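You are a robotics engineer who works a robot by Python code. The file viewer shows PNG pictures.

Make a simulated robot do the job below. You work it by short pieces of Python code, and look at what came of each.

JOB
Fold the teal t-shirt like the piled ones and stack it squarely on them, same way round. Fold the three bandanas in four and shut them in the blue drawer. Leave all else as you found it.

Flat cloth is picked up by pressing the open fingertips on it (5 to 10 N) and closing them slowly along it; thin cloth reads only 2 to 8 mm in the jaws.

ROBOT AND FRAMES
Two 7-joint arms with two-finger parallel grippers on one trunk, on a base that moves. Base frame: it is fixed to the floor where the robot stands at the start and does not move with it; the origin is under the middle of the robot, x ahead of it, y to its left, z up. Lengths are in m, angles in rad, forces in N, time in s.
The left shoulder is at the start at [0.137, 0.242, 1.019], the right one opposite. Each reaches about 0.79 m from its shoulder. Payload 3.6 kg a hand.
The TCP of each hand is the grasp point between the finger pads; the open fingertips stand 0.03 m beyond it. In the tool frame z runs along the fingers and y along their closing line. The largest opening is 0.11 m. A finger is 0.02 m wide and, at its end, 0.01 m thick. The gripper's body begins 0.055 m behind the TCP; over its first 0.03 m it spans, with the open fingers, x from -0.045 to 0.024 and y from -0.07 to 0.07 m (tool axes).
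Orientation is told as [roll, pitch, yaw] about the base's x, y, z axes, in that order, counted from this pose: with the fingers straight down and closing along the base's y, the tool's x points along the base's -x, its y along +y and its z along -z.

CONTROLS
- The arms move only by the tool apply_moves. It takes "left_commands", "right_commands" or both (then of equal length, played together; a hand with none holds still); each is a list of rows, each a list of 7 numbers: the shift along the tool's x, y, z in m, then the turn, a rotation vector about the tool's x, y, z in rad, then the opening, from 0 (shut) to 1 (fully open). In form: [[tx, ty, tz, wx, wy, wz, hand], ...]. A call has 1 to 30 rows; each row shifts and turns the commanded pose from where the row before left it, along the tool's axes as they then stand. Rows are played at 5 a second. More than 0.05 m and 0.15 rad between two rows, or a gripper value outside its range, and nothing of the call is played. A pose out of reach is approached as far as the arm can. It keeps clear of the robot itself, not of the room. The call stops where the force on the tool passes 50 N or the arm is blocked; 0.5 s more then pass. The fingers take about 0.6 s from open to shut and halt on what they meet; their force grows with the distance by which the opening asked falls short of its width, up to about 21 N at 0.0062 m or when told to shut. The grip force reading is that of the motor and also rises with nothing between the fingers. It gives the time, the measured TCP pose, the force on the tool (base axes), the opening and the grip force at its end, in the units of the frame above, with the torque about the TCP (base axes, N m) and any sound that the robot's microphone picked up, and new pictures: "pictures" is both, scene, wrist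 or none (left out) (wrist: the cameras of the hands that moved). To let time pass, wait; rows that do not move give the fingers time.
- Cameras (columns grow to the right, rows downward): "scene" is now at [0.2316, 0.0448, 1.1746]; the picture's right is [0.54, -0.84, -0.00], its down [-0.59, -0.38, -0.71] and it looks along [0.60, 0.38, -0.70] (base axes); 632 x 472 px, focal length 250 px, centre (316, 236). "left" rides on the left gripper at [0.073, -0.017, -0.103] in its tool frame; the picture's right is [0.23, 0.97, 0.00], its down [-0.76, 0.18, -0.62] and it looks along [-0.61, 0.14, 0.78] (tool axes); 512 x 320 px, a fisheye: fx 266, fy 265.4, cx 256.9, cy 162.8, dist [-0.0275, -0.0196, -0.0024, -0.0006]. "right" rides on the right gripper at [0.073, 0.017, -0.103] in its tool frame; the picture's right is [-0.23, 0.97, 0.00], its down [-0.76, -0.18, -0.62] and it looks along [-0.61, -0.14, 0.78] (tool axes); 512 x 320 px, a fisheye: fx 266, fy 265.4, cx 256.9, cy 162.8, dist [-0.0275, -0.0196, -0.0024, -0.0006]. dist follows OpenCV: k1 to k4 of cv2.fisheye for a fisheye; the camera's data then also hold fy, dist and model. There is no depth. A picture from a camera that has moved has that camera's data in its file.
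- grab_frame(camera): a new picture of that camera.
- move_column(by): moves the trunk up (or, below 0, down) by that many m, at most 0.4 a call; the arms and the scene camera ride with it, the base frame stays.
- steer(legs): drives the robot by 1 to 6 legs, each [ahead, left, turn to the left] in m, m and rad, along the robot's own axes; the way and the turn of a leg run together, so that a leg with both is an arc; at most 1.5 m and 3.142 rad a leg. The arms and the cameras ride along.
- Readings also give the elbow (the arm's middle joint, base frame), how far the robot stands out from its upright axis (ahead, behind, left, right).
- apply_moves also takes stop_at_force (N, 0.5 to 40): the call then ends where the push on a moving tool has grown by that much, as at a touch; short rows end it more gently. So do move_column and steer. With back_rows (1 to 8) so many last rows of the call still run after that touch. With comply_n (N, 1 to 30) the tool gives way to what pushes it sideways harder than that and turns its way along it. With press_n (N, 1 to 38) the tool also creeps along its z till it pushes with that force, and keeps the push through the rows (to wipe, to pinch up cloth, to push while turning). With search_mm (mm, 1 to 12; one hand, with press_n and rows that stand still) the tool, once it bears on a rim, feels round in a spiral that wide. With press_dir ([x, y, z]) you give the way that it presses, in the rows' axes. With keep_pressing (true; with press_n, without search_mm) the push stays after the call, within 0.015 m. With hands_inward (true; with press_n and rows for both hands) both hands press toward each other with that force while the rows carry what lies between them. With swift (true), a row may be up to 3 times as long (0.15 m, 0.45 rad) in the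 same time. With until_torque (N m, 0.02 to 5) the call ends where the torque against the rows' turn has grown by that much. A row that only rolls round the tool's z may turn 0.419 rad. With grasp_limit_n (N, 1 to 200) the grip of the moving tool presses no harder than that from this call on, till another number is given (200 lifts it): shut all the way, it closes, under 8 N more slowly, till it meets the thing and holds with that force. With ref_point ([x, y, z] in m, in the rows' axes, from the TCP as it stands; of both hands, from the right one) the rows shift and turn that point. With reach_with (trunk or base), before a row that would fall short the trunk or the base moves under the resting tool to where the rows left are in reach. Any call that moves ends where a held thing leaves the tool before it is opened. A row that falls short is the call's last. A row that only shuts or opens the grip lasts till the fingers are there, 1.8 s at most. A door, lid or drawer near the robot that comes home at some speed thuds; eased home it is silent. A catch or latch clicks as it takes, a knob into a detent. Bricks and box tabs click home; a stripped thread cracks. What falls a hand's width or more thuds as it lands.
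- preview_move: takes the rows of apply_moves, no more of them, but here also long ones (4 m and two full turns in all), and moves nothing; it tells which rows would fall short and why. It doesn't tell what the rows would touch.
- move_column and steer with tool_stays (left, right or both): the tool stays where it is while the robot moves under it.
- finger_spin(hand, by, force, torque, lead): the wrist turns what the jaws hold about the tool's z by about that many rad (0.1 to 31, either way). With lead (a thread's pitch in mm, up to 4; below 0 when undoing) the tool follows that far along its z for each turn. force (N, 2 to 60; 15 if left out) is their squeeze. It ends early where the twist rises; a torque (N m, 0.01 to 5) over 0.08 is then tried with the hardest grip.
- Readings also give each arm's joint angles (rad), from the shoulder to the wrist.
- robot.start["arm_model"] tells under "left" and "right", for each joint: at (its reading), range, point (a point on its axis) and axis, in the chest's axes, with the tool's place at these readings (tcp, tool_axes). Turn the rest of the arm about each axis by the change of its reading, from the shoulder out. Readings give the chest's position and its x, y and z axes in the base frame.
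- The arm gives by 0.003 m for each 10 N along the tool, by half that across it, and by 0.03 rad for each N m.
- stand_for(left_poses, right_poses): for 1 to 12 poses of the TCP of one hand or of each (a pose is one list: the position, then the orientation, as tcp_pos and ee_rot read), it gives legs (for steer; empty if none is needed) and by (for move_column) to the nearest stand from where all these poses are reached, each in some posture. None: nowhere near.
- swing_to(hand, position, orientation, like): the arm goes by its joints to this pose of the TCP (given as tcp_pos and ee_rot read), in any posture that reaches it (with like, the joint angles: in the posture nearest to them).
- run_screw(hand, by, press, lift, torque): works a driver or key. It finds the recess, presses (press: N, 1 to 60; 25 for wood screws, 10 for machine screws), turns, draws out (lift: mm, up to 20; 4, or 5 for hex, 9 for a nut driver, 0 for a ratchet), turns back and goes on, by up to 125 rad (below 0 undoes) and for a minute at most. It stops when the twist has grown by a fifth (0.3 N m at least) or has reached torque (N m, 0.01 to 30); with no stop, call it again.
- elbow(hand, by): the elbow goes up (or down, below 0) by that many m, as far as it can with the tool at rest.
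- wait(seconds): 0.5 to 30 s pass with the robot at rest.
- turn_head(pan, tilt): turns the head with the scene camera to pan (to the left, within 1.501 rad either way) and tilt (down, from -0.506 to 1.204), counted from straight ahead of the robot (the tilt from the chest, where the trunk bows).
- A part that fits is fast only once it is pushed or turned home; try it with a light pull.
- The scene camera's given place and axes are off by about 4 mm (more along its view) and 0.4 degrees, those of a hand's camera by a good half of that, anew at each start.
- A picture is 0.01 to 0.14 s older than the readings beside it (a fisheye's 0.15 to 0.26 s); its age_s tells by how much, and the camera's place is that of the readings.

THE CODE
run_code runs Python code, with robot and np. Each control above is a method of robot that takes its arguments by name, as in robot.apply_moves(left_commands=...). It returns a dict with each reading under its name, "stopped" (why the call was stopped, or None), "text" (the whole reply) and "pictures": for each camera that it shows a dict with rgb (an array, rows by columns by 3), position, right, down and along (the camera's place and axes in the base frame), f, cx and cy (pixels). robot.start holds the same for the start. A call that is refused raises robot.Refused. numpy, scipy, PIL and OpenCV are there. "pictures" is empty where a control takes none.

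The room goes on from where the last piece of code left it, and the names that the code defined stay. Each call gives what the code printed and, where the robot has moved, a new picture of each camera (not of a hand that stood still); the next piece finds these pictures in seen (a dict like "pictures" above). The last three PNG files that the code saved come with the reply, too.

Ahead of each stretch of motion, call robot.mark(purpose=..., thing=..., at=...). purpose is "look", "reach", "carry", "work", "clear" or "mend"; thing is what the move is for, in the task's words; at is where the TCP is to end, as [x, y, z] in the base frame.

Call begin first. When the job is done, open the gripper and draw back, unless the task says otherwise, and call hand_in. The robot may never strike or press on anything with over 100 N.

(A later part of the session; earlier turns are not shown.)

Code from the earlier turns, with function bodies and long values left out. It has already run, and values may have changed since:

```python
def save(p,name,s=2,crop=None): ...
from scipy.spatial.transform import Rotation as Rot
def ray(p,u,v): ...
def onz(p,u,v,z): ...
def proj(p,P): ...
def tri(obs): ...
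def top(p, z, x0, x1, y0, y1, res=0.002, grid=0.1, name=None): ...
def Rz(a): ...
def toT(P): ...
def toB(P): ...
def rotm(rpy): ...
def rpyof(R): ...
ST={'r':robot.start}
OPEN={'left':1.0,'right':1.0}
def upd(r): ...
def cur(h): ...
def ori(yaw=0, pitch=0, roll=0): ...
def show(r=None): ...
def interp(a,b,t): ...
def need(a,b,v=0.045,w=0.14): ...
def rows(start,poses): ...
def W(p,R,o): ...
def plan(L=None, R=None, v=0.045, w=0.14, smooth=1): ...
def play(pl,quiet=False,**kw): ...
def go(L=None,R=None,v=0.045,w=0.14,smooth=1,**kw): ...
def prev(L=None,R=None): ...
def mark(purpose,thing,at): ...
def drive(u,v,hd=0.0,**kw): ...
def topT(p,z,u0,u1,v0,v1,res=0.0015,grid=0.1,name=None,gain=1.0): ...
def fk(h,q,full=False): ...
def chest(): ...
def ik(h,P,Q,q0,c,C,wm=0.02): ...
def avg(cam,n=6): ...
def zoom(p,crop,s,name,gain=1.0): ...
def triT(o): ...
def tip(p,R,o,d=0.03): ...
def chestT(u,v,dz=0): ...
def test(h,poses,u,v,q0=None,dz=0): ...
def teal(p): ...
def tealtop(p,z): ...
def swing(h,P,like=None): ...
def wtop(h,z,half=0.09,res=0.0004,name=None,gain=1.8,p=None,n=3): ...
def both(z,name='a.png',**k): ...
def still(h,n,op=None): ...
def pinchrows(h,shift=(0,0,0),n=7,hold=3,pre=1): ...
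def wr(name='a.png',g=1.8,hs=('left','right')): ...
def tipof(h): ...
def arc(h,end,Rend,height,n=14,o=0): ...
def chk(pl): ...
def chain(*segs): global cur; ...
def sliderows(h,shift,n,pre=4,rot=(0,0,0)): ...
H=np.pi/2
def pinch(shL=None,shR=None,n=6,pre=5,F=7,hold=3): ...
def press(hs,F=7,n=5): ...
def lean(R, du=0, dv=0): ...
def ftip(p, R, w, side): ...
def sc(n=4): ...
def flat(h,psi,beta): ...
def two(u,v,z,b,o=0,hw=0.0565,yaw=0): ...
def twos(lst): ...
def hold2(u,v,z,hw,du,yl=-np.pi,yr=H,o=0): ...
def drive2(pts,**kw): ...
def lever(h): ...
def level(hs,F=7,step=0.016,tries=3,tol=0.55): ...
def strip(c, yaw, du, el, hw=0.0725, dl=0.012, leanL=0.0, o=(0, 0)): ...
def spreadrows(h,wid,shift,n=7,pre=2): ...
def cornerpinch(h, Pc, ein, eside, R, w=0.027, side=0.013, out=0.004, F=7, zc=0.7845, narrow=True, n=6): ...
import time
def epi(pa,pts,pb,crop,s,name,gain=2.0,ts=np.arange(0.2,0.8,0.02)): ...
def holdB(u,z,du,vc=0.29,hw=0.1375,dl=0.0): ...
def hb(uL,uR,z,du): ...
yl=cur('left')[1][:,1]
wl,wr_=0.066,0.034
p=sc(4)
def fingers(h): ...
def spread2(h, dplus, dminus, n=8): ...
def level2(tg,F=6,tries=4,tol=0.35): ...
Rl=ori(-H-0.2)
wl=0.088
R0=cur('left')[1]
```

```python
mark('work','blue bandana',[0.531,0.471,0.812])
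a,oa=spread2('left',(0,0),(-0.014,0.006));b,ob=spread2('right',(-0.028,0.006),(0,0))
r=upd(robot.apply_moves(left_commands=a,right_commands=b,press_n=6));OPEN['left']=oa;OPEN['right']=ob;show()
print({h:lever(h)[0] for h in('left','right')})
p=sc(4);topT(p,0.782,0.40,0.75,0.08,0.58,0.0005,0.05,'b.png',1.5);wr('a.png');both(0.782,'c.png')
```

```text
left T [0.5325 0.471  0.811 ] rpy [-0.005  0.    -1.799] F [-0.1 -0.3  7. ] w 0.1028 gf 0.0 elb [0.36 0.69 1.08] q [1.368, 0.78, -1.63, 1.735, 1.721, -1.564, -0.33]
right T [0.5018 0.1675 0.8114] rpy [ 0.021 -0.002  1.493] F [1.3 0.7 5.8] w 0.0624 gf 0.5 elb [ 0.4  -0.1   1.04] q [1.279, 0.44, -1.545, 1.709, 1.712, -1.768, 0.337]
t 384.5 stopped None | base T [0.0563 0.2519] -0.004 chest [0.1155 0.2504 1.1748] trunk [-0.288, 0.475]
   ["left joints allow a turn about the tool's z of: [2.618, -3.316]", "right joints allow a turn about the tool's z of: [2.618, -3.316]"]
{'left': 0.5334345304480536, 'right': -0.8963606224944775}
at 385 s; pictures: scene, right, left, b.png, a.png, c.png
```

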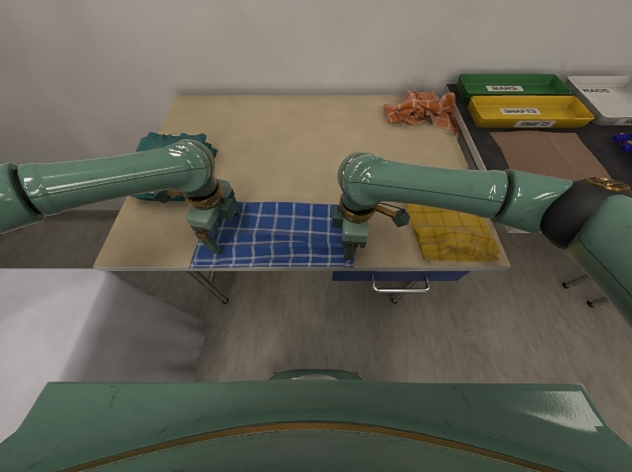

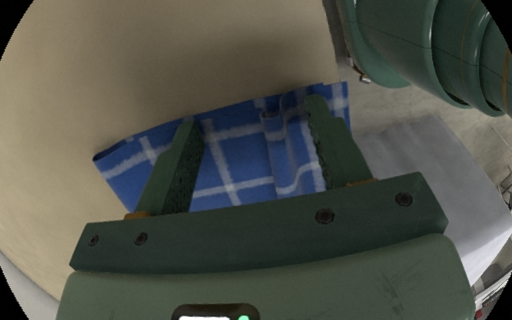

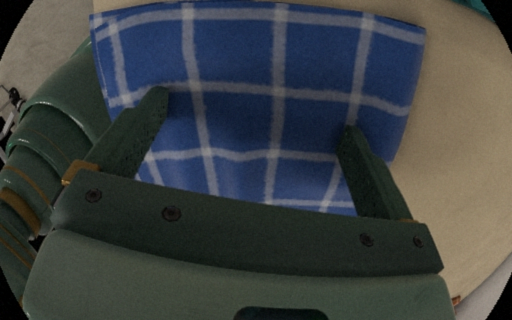

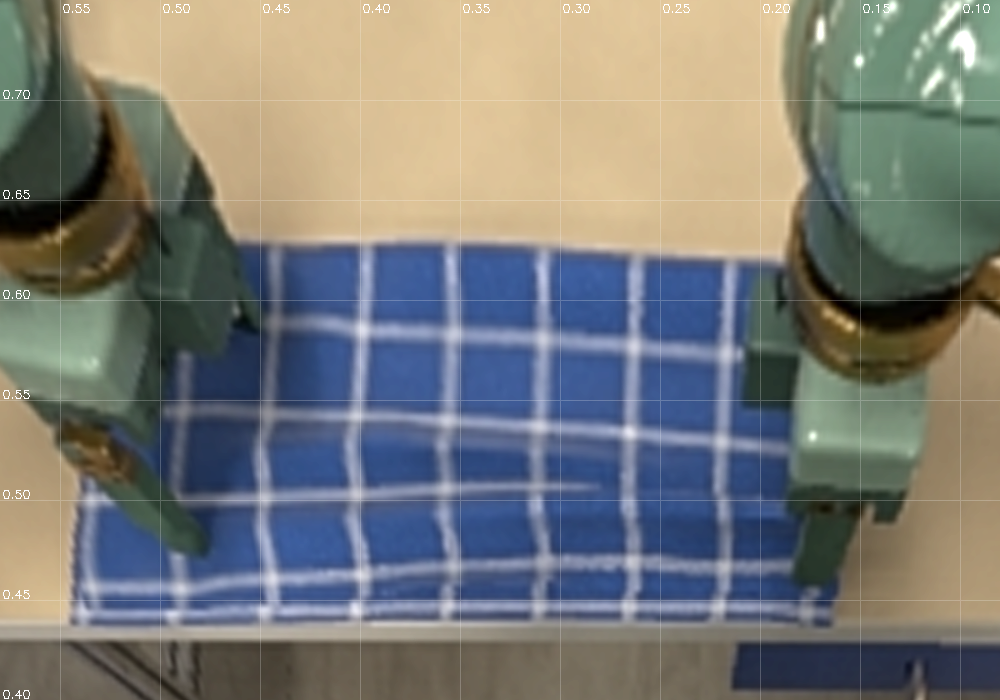

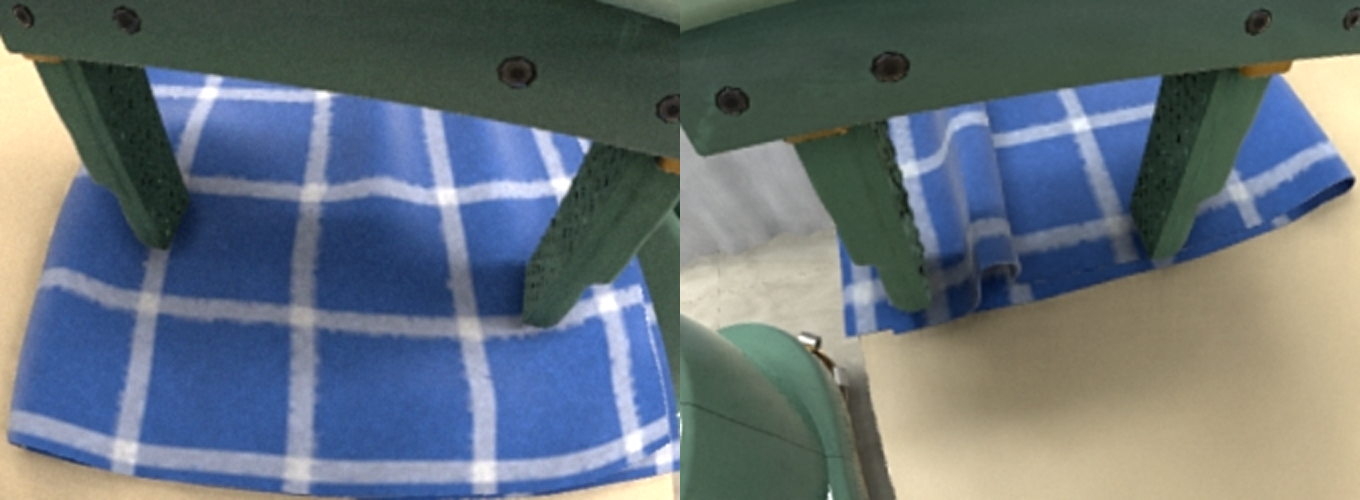

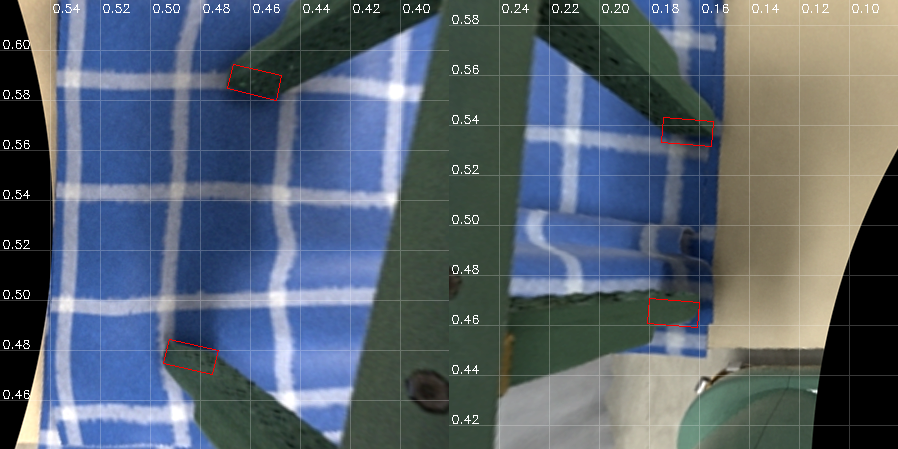

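```python
l,ax=lever('right');P,R,o=cur('right')
upd(robot.apply_moves(right_commands=rows((P,R,o),[tip(tipof('right'),Rot.from_rotvec(ax*-0.011).as_matrix()@R,o)])+still('right',2),press_n=6));print(lever('right')[0])
b,ob=spread2('right',(-0.012,0.002),(0,0),n=4)
r=upd(robot.apply_moves(right_commands=b,press_n=6));OPEN['right']=ob;print(lever('right')[0])
p=sc(4);topT(p,0.782,0.40,0.75,0.08,0.58,0.0005,0.05,'b.png',1.5);wtop('right',0.782,half=0.07,res=0.0002,name='a.png')
```

```text
-0.778053016736967
-0.8235471579404114
at 387 s; pictures: scene, right, b.png, a.png
```

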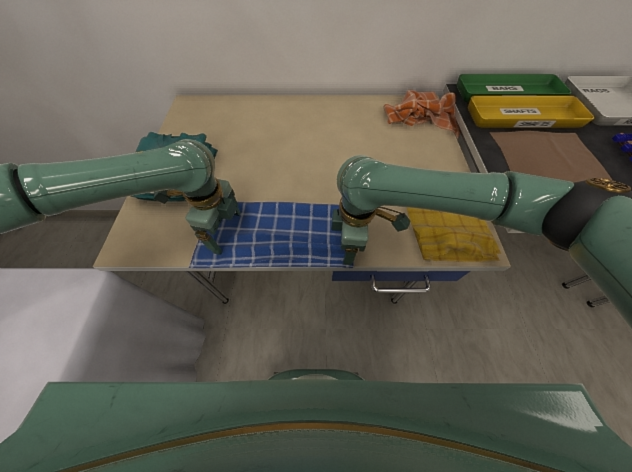

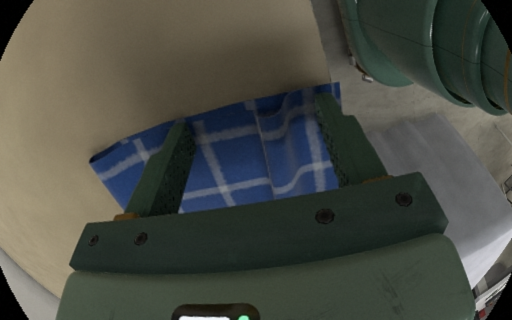

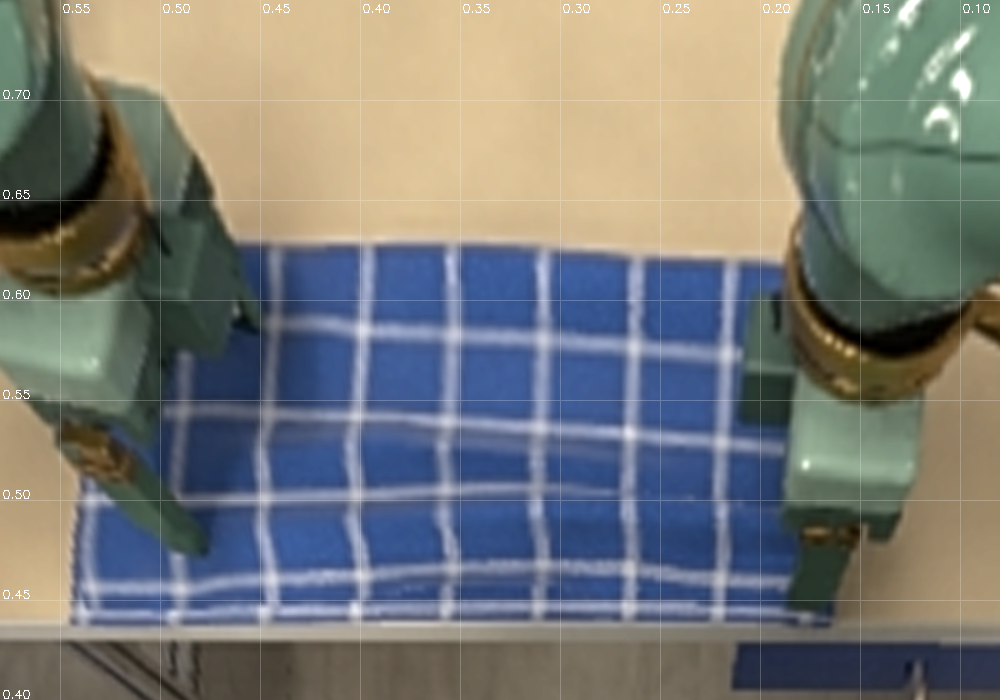

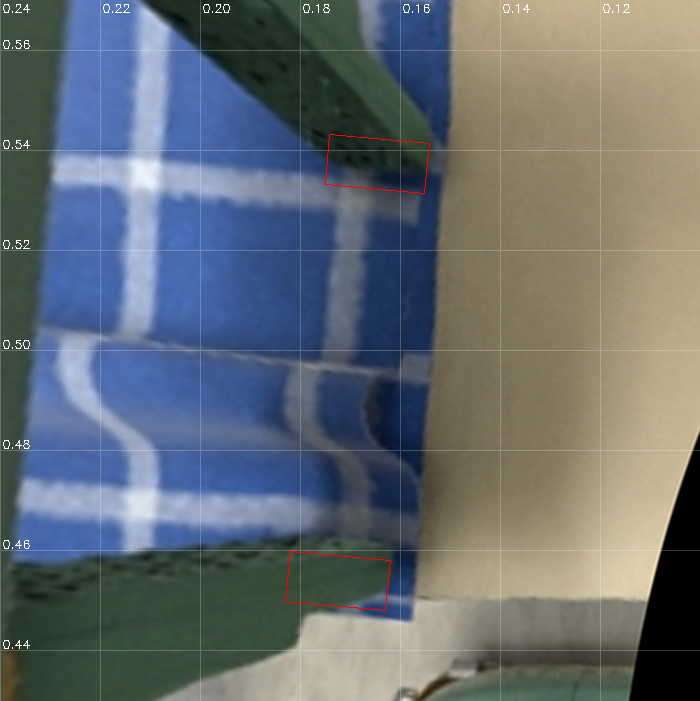

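```python
pr_=avg('right',2);print(toT(onz(pr_,90,160,0.783)))
w2=0.048;o2=w2/0.11
RL0=cur('left')[1];RR0=cur('right')[1]
L=[tip(tipof('left')+[0,0,0.025],RL0,OPEN['left']),tip([0.49,0.36,0.85],ori(-0.9),0.6),tip([0.461,0.198,0.815],ori(0),o2)]
Rr=[tip(tipof('right')+[0,0,0.025],RR0,OPEN['right']),tip([0.59,0.18,0.84],ori(2.35),0.55),tip([0.608,0.192,0.815],ori(np.pi),o2)]
pl=plan(L,Rr,v=0.035,w=0.145)
mark('reach','blue bandana short end',[0.461,0.198,0.845])
if chk(pl): play(pl)
both(0.782,'c.png',half=0.06,res=0.000265)
p=sc(4);topT(p,0.782,0.40,0.75,0.08,0.58,0.0005,0.05,'b.png',1.5)
```

```text
[0.6201 0.1545 0.783 ]
every row is in reach
left T [0.4597 0.1993 0.8418] rpy [0.003 0.007 0.004] F [0.5 0.3 0. ] w 0.0492 gf 0.0 elb [0.44 0.48 1.12] q [1.576, 0.04, -1.852, 1.607, 1.859, -1.541, 2.07]
right T [0.6075 0.1919 0.8421] rpy [ 0.002  -0.007   3.1392] F [ 0.1 -0.   0.1] w 0.0485 gf 0.0 elb [ 0.42 -0.03  1.05] q [1.3, 0.202, -1.325, 1.211, 1.738, -1.902, -1.574]
t 390.6 stopped None | base T [0.0563 0.252 ] -0.004 chest [0.1163 0.2505 1.1747] trunk [-0.288, 0.475]
   ["left joints allow a turn about the tool's z of: [5.236, -1.396]", "right joints allow a turn about the tool's z of: [4.712, -1.396]"]
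at 391 s; pictures: scene, right, left, c.png, b.png
```

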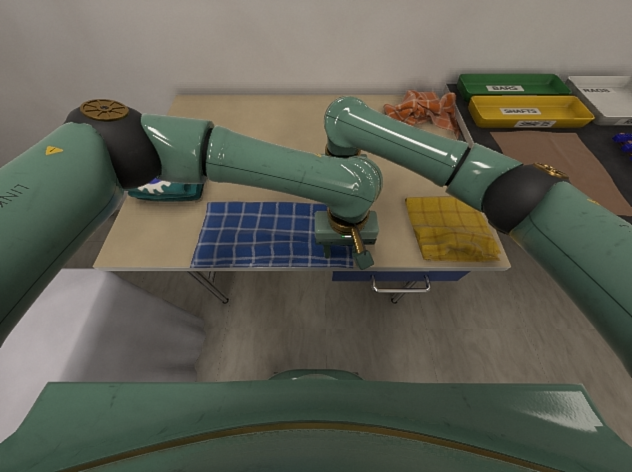

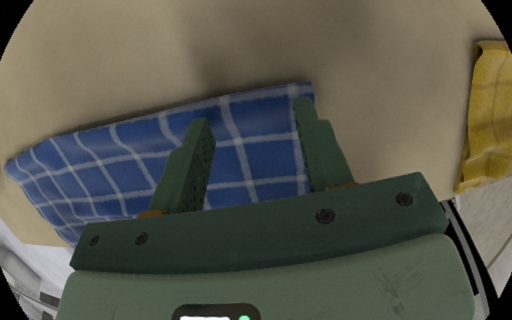

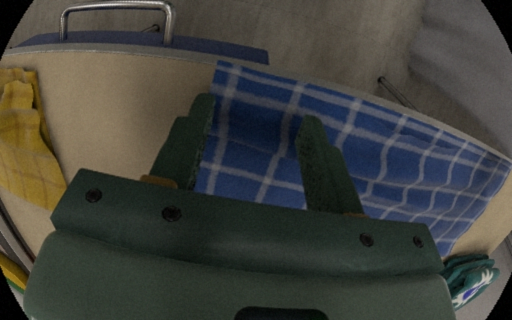

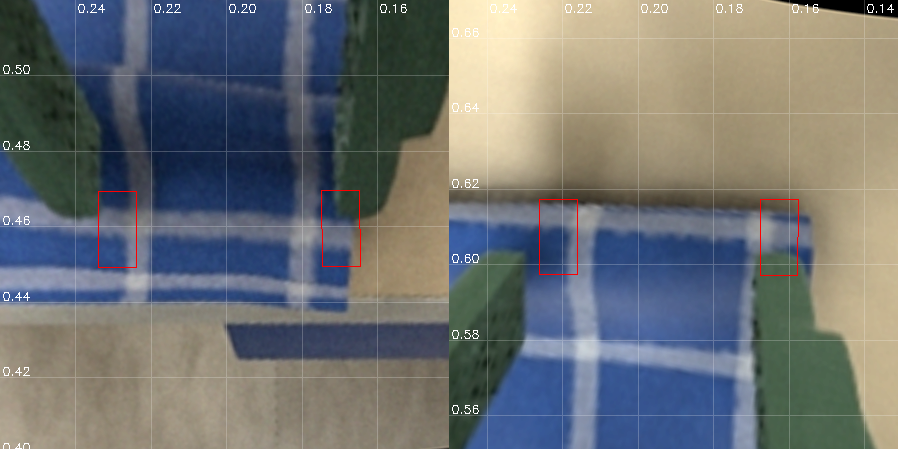

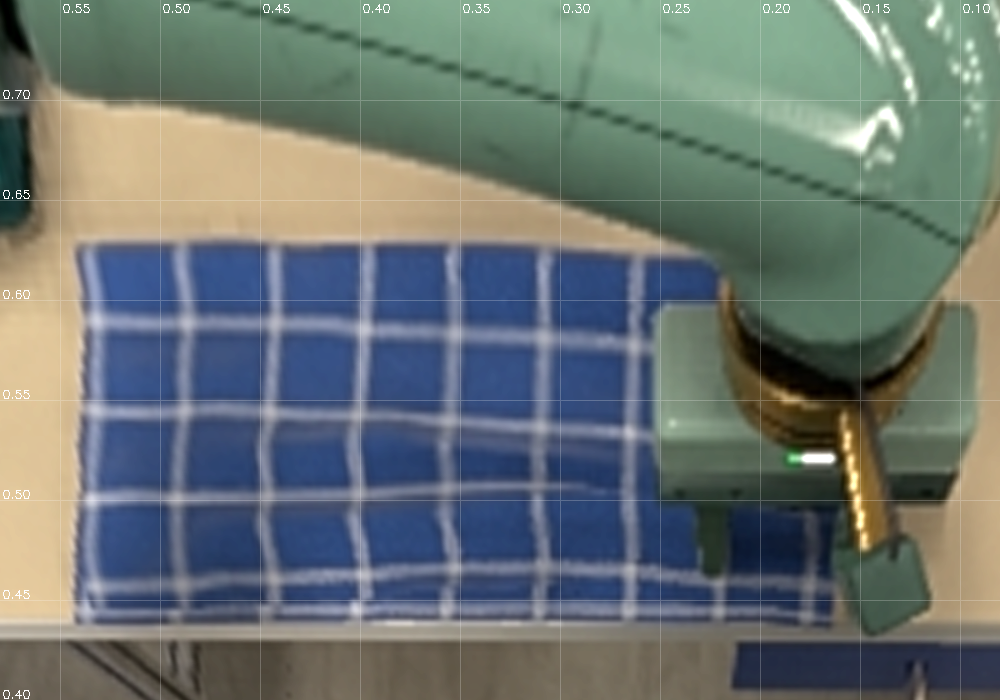

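```python
mark('work','blue bandana short end',[0.460,0.215,0.812])
go([tip([0.460,0.2035,0.7845],ori(0),o2)],[tip([0.600,0.192,0.7845],ori(np.pi),o2)],v=0.015,quiet=True)
r=press(['left','right'],9,4)
if min(r['left_force'][2],r['right_force'][2])<4: r=press(['left','right'],9,4)
level(['left','right'],9,0.009,tries=2,tol=0.5)
pinch((0,0.012,0),(0,0.012,0),n=11,pre=0,F=9)
if min(ST['r']['left_width'],ST['r']['right_width'])>0.001:
    go([tip(tipof('left')+[0,0.004,0.04],cur('left')[1],0)],[tip(tipof('right')+[0,0.004,0.04],cur('right')[1],0)],v=0.02)
wr('a.png')
```

```text
{'left': (array([0.4599, 0.2031, 0.7807]), 8.7), 'right': (array([0.6   , 0.1923, 0.7805]), 10.4)}
levers {'left': 0.77, 'right': 0.94}
levers {'left': 0.21, 'right': 0.57}
levers {'left': 0.3206588342968009, 'right': -0.16971980177650603}
left T [0.4601 0.214  0.8108] rpy [ 0.004 -0.005 -0.008] F [ 1.3 -1.6  7.3] w 0.0085 gf 20.7 elb [0.44 0.49 1.1 ] q [1.517, 0.073, -1.885, 1.604, 1.765, -1.496, 2.033]
right T [0.5995 0.2056 0.8107] rpy [ 0.019 -0.    -3.136] F [-1.4 -1.5  7.9] w 0.0037 gf 7.3 elb [ 0.41 -0.01  1.03] q [1.25, 0.148, -1.346, 1.152, 1.649, -1.843, -1.602]
t 397.6 stopped None | base T [0.0563 0.2519] -0.004 chest [0.1153 0.2502 1.1748] trunk [-0.288, 0.475]
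   ["left joints allow a turn about the tool's z of: [5.061, -1.047]", "right joints allow a turn about the tool's z of: [4.538, -1.396]"]
left T [0.4604 0.2189 0.8475] rpy [ 0.005 -0.002 -0.008] F [ 0.1 -0.2 -0.3] w 0.0032 gf 20.9 elb [0.45 0.49 1.12] q [1.6, 0.101, -1.859, 1.679, 1.852, -1.539, 2.07]
right T [0.5998 0.2082 0.8466] rpy [ 0.017 -0.002 -3.137] F [0.2 0.3 0.1] w 0.0033 gf 6.1 elb [ 0.42 -0.02  1.05] q [1.307, 0.168, -1.335, 1.222, 1.744, -1.93, -1.518]
t 399.2 stopped None | base T [0.0563 0.2519] -0.004 chest [0.1163 0.2505 1.1746] trunk [-0.288, 0.475]
   ["left joints allow a turn about the tool's z of: [5.236, -1.396]", "right joints allow a turn about the tool's z of: [4.538, -1.396]"]
at 399 s; pictures: scene, right, left, a.png
```

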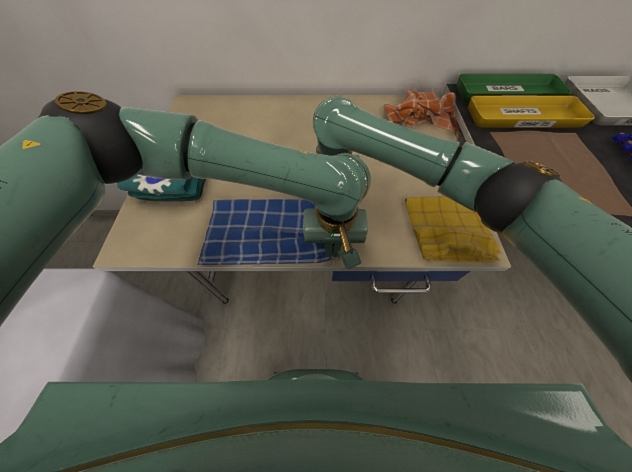

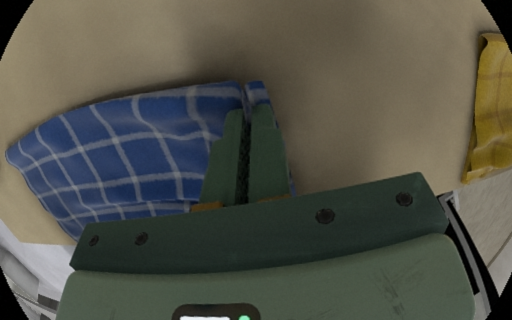

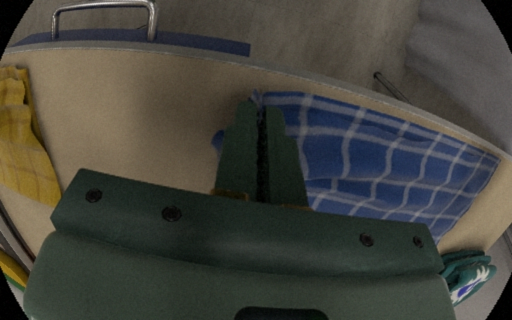

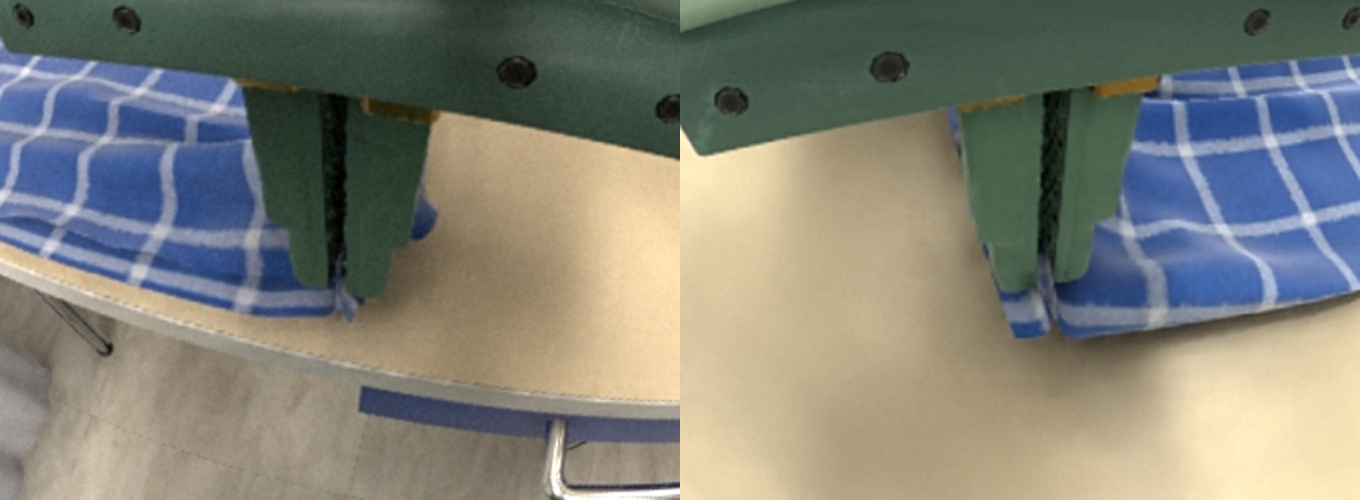

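```python
def st2(u,v,z,yaw=0,du=0,hw=0.072,o=(0,0)):
    a,b=strip([u,v,z],yaw,du,0,hw=hw,dl=0,o=o)
    return a,W(b[0]+np.array([0.009*np.cos(yaw),0,0]),b[1],b[2])
ws=[st2(0.53,0.27,0.94,1.4,hw=0.0705),st2(0.50,0.25,1.10,0.8,hw=0.071),st2(0.43,0.16,1.13,0.2),st2(0.40,0.122,1.11,0),st2(0.398,0.122,1.05,0)]
pl=plan([w[0] for w in ws],[w[1] for w in ws],v=0.035,w=0.14)
mark('carry','blue bandana',[0.398,0.194,1.08])
print(len(pl['left']))
if chk(pl): play(pl)
time.sleep(2)
p=sc(2);zoom(p,(260,130,560,400),3,'b.png',1.7);wr('a.png')
```

```text
18
every row is in reach
left T [0.3986 0.1929 1.0797] rpy [-0.005 -0.002 -1.568] F [ 0.1  0.2 -0.1] w 0.0031 gf 21.0 elb [0.45 0.48 1.22] q [1.902, 0.044, -1.389, 1.845, 2.508, -2.103, 0.984]
right T [0.4069 0.0511 1.0801] rpy [ 0.004 -0.003  1.571] F [ 0.2 -0.1  0.2] w 0.0032 gf 5.3 elb [ 0.32 -0.23  1.26] q [2.236, 0.932, -1.726, 2.323, 2.564, -1.883, 0.389]
t 403.3 stopped None | base T [0.0563 0.252 ] -0.004 chest [0.1177 0.2502 1.1708] trunk [-0.288, 0.475]
   ["left joints allow a turn about the tool's z of: [4.538, -2.793]", "right joints allow a turn about the tool's z of: [3.142, -3.84]"]
at 406 s; pictures: scene, right, left, b.png, a.png
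```

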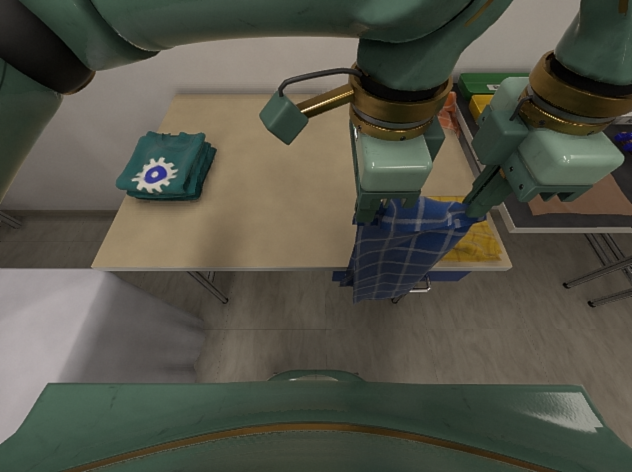

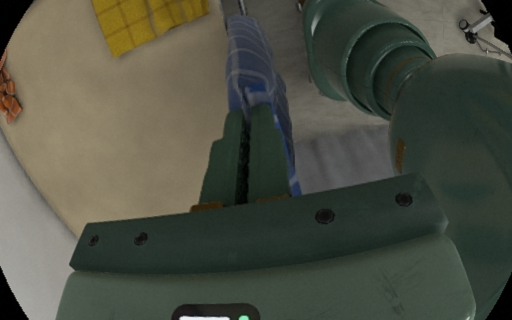

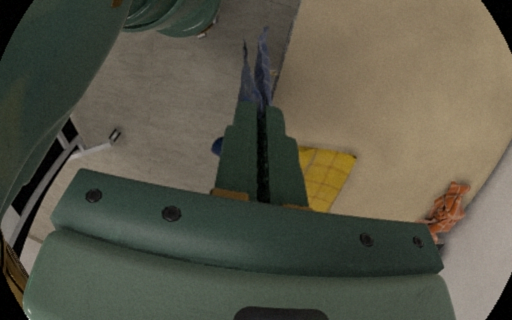

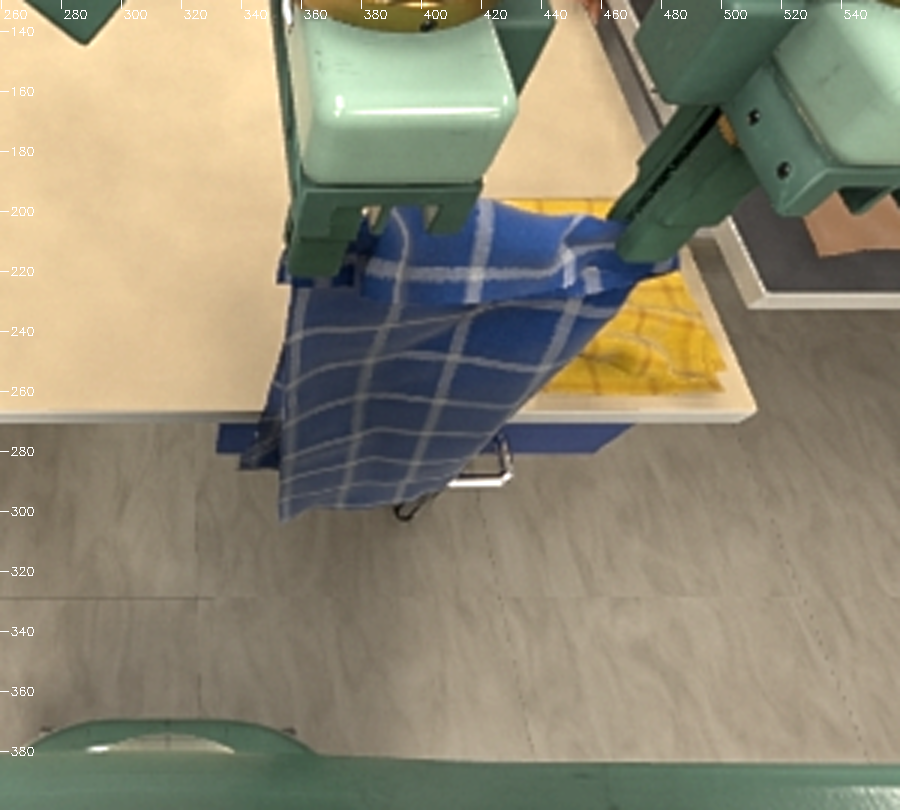

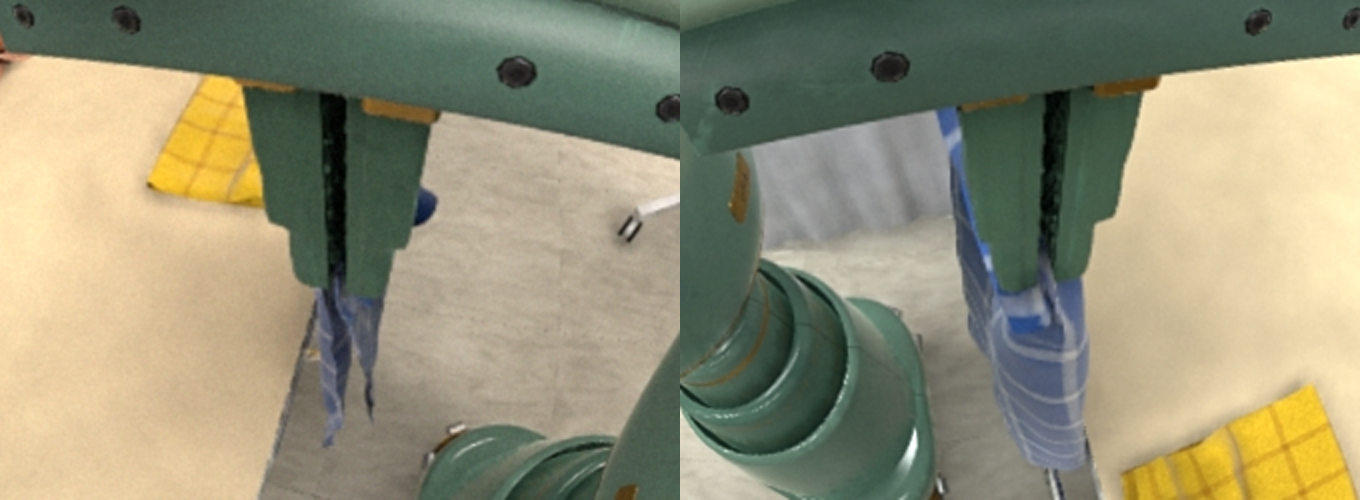

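```python
ws=[st2(0.475,0.122,0.995,0,0.05),st2(0.58,0.122,0.928,0,0.15),st2(0.70,0.122,0.887,0,0.3)]
pl=plan([w[0] for w in ws],[w[1] for w in ws],v=0.025)
mark('work','blue bandana',[0.69,0.194,0.916])
if chk(pl): play(pl)
p=sc(4);topT(p,0.782,0.38,0.85,-0.10,0.30,0.0005,0.05,'b.png',1.5);wr('a.png')
```

```text
every row is in reach
left T [0.6914 0.1951 0.9161] rpy [ 0.3    0.007 -1.569] F [-0.1 -0.3 -0.2] w 0.0031 gf 21.3 elb [0.43 0.39 1.1 ] q [1.471, -0.223, -1.26, 0.677, 1.405, -1.686, -0.183]
right T [0.7006 0.0478 0.9161] rpy [-0.304  0.     1.568] F [0.  0.1 0. ] w 0.0032 gf 5.9 elb [ 0.41 -0.13  1.14] q [1.609, 0.532, -1.611, 1.286, 1.698, -1.457, -0.342]
t 409.2 stopped None | base T [0.0563 0.2519] -0.004 chest [0.1164 0.2503 1.1743] trunk [-0.288, 0.475]
   ["left joints allow a turn about the tool's z of: [2.793, -3.142]", "right joints allow a turn about the tool's z of: [3.316, -2.618]"]
at 409 s; pictures: scene, right, left, b.png, a.png
```

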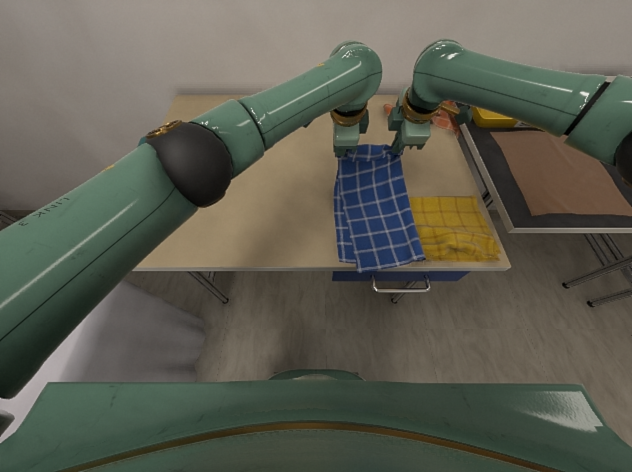

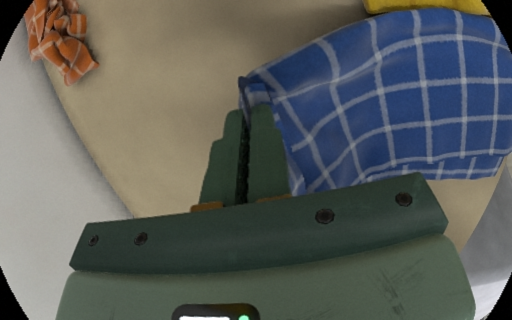

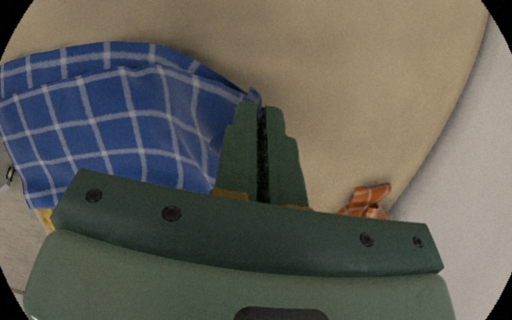

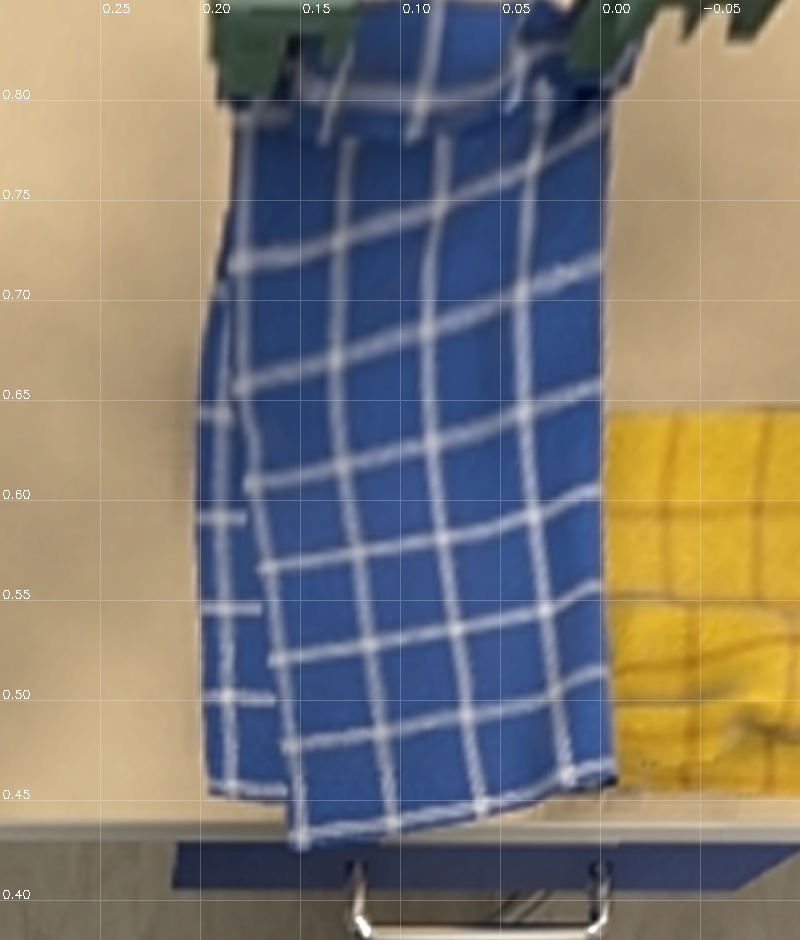

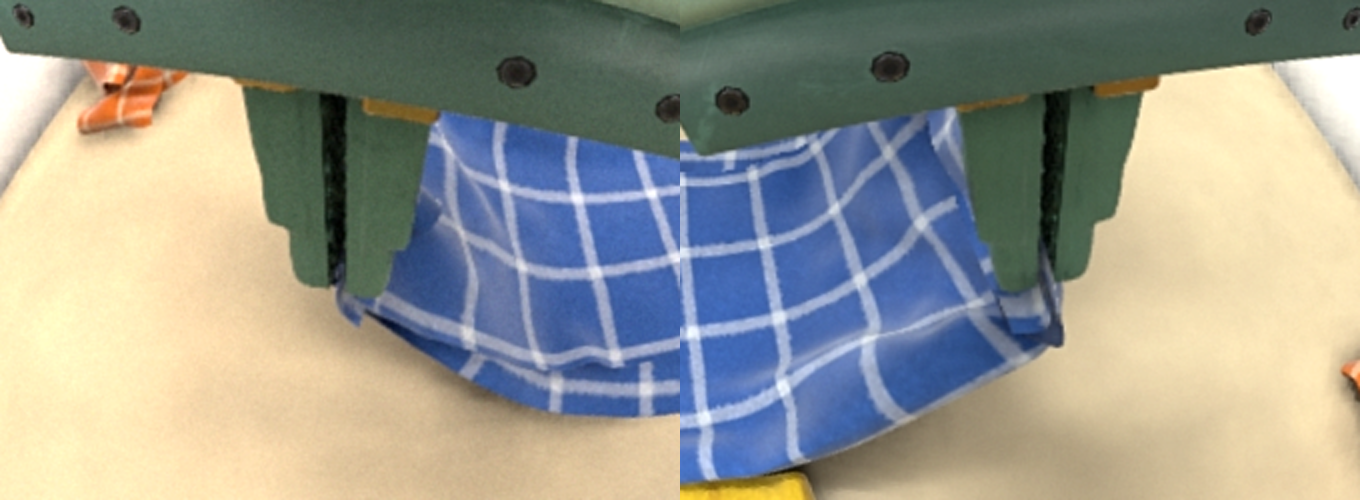

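```python
mark('mend','blue bandana loose corners',[0.615,0.273,0.812])
def st3(u,v,zL,zR,yaw,du):
    a,b=st2(u,v,zL,yaw,du,hw=0.071);return a,W(b[0]+[0,0,zR-zL],b[1],0)
ws=[st3(0.655,0.16,0.872,0.872,-0.25,0.1),st3(0.60,0.205,0.83,0.83,-0.47,-0.1),st3(0.578,0.213,0.80,0.803,-0.5,0),st3(0.578,0.213,0.785,0.795,-0.5,0)]
pl=plan([w[0] for w in ws],[w[1] for w in ws],v=0.022)
if chk(pl): play(pl,quiet=True)
r=press(['left'],6,4);print(lever('left')[0])
pl_=avg('left',4);zoom(pl_,(170,30,400,210),5,'a.png',2.0)
p=sc(4);topT(p,0.782,0.38,0.85,-0.10,0.40,0.0005,0.05,'b.png',1.5)
```

```text
every row is in reach
{'left': (array([0.6132, 0.2743, 0.7818]), 5.5)}
-1.1419595188940903
at 415 s; pictures: scene, right, left, a.png, b.png
```

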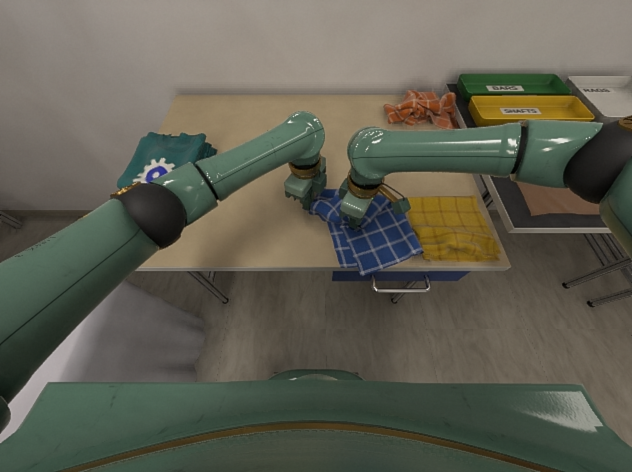

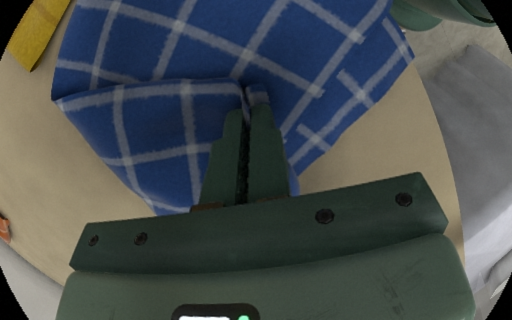

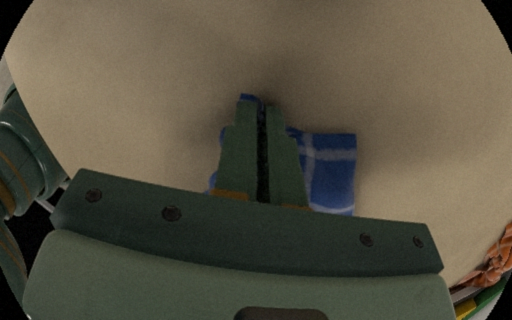

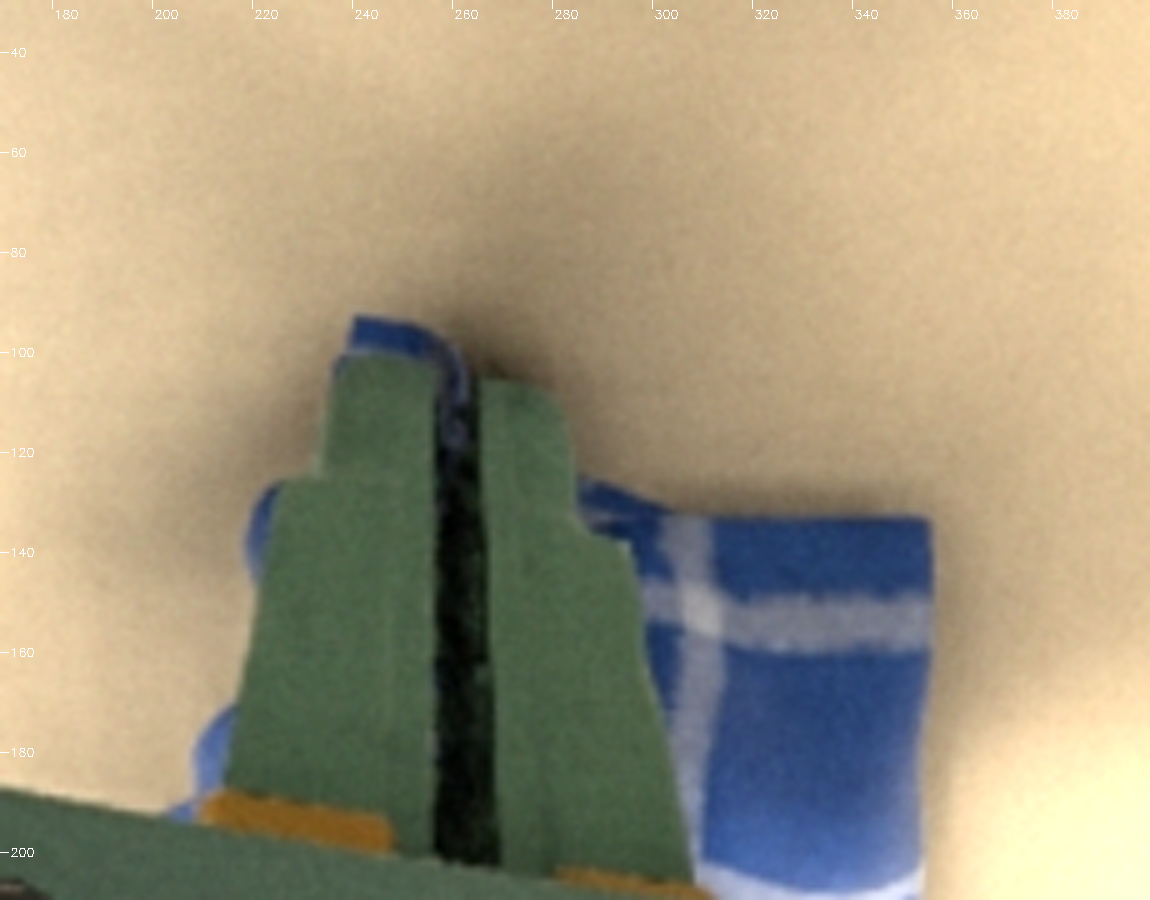

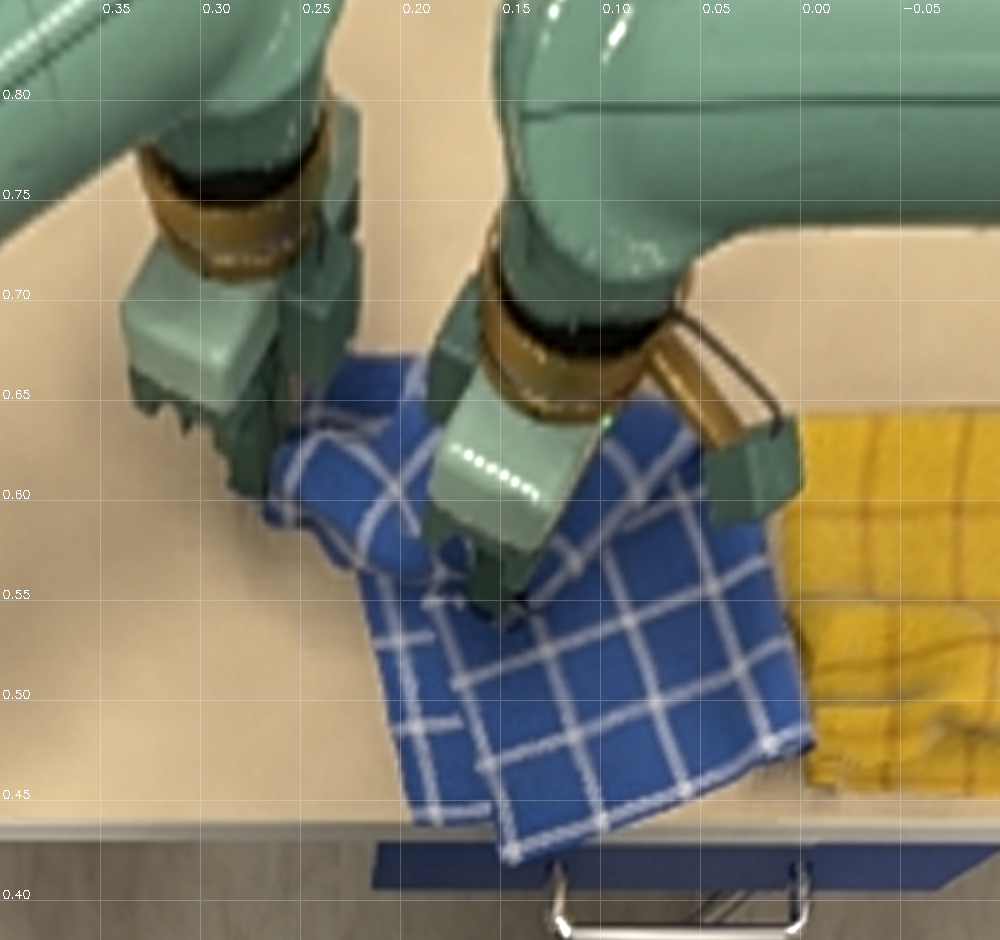

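```python
yl=cur('left')[1][:,1].copy();yl[2]=0
r=upd(robot.apply_moves(left_commands=spreadrows('left',0.026,-yl*0.0115,n=4,pre=0),press_n=6));OPEN['left']=0.026/0.11
level2({'left':-0.35},6,tries=2,tol=0.4)
pl_=avg('left',4);zoom(pl_,(170,30,400,210),4,'a.png',2.0)
```

```text
levers {'left': -0.76} {'left': 6.1}
levers {'left': -0.54} {'left': 5.6}
at 418 s; pictures: scene, left, a.png
```

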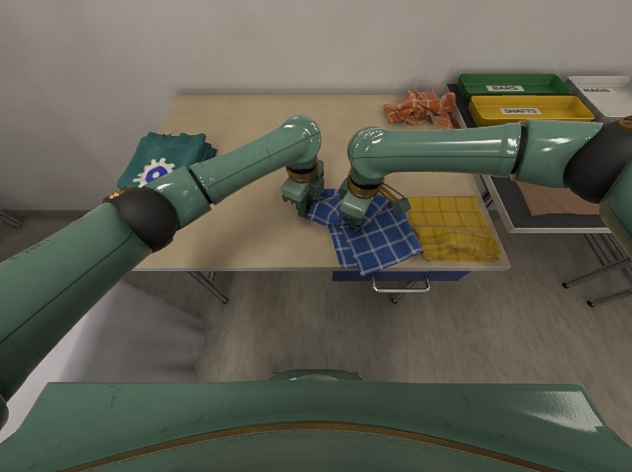

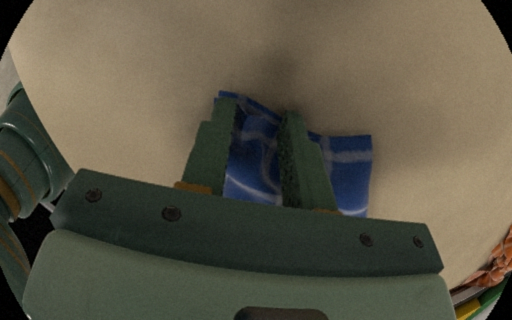

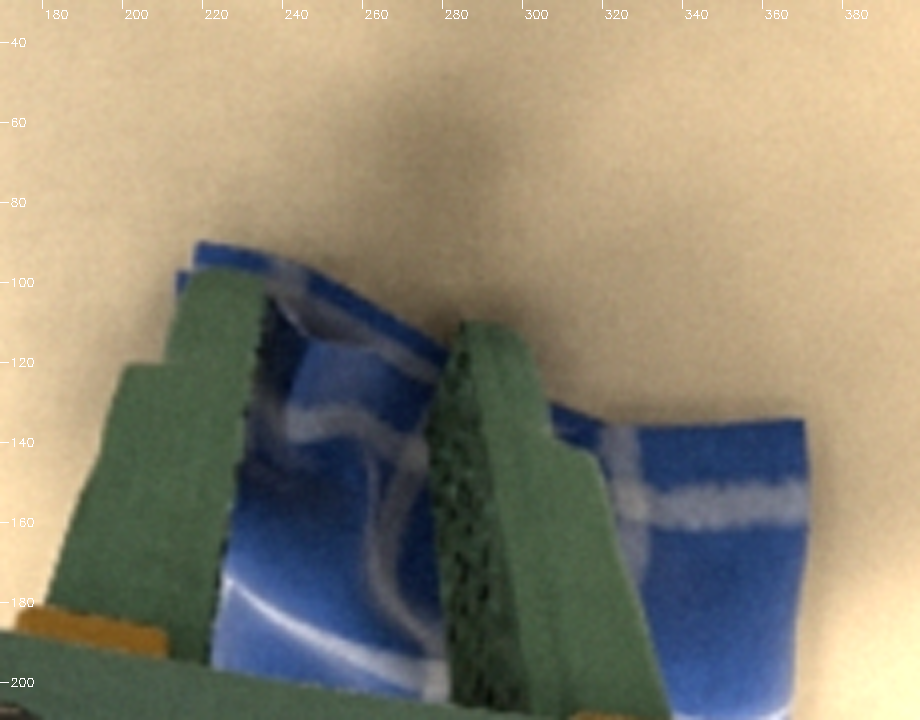

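```python
Rl=cur('left')[1];xl=Rl[:,0].copy();xl[2]=0
d=-yl*0.031+xl*0.002
a,oa=spread2('left',(0,0),(d[0],d[1]),n=6)
r=upd(robot.apply_moves(left_commands=a,press_n=6));OPEN['left']=oa;print(lever('left')[0])
pl_=avg('left',4);zoom(pl_,(160,30,420,210),4,'a.png',2.0);wtop('left',0.782,half=0.07,res=0.0002,name='b.png',p=pl_)
```

```text
0.8156199287857235
at 419 s; pictures: scene, left, a.png, b.png
```

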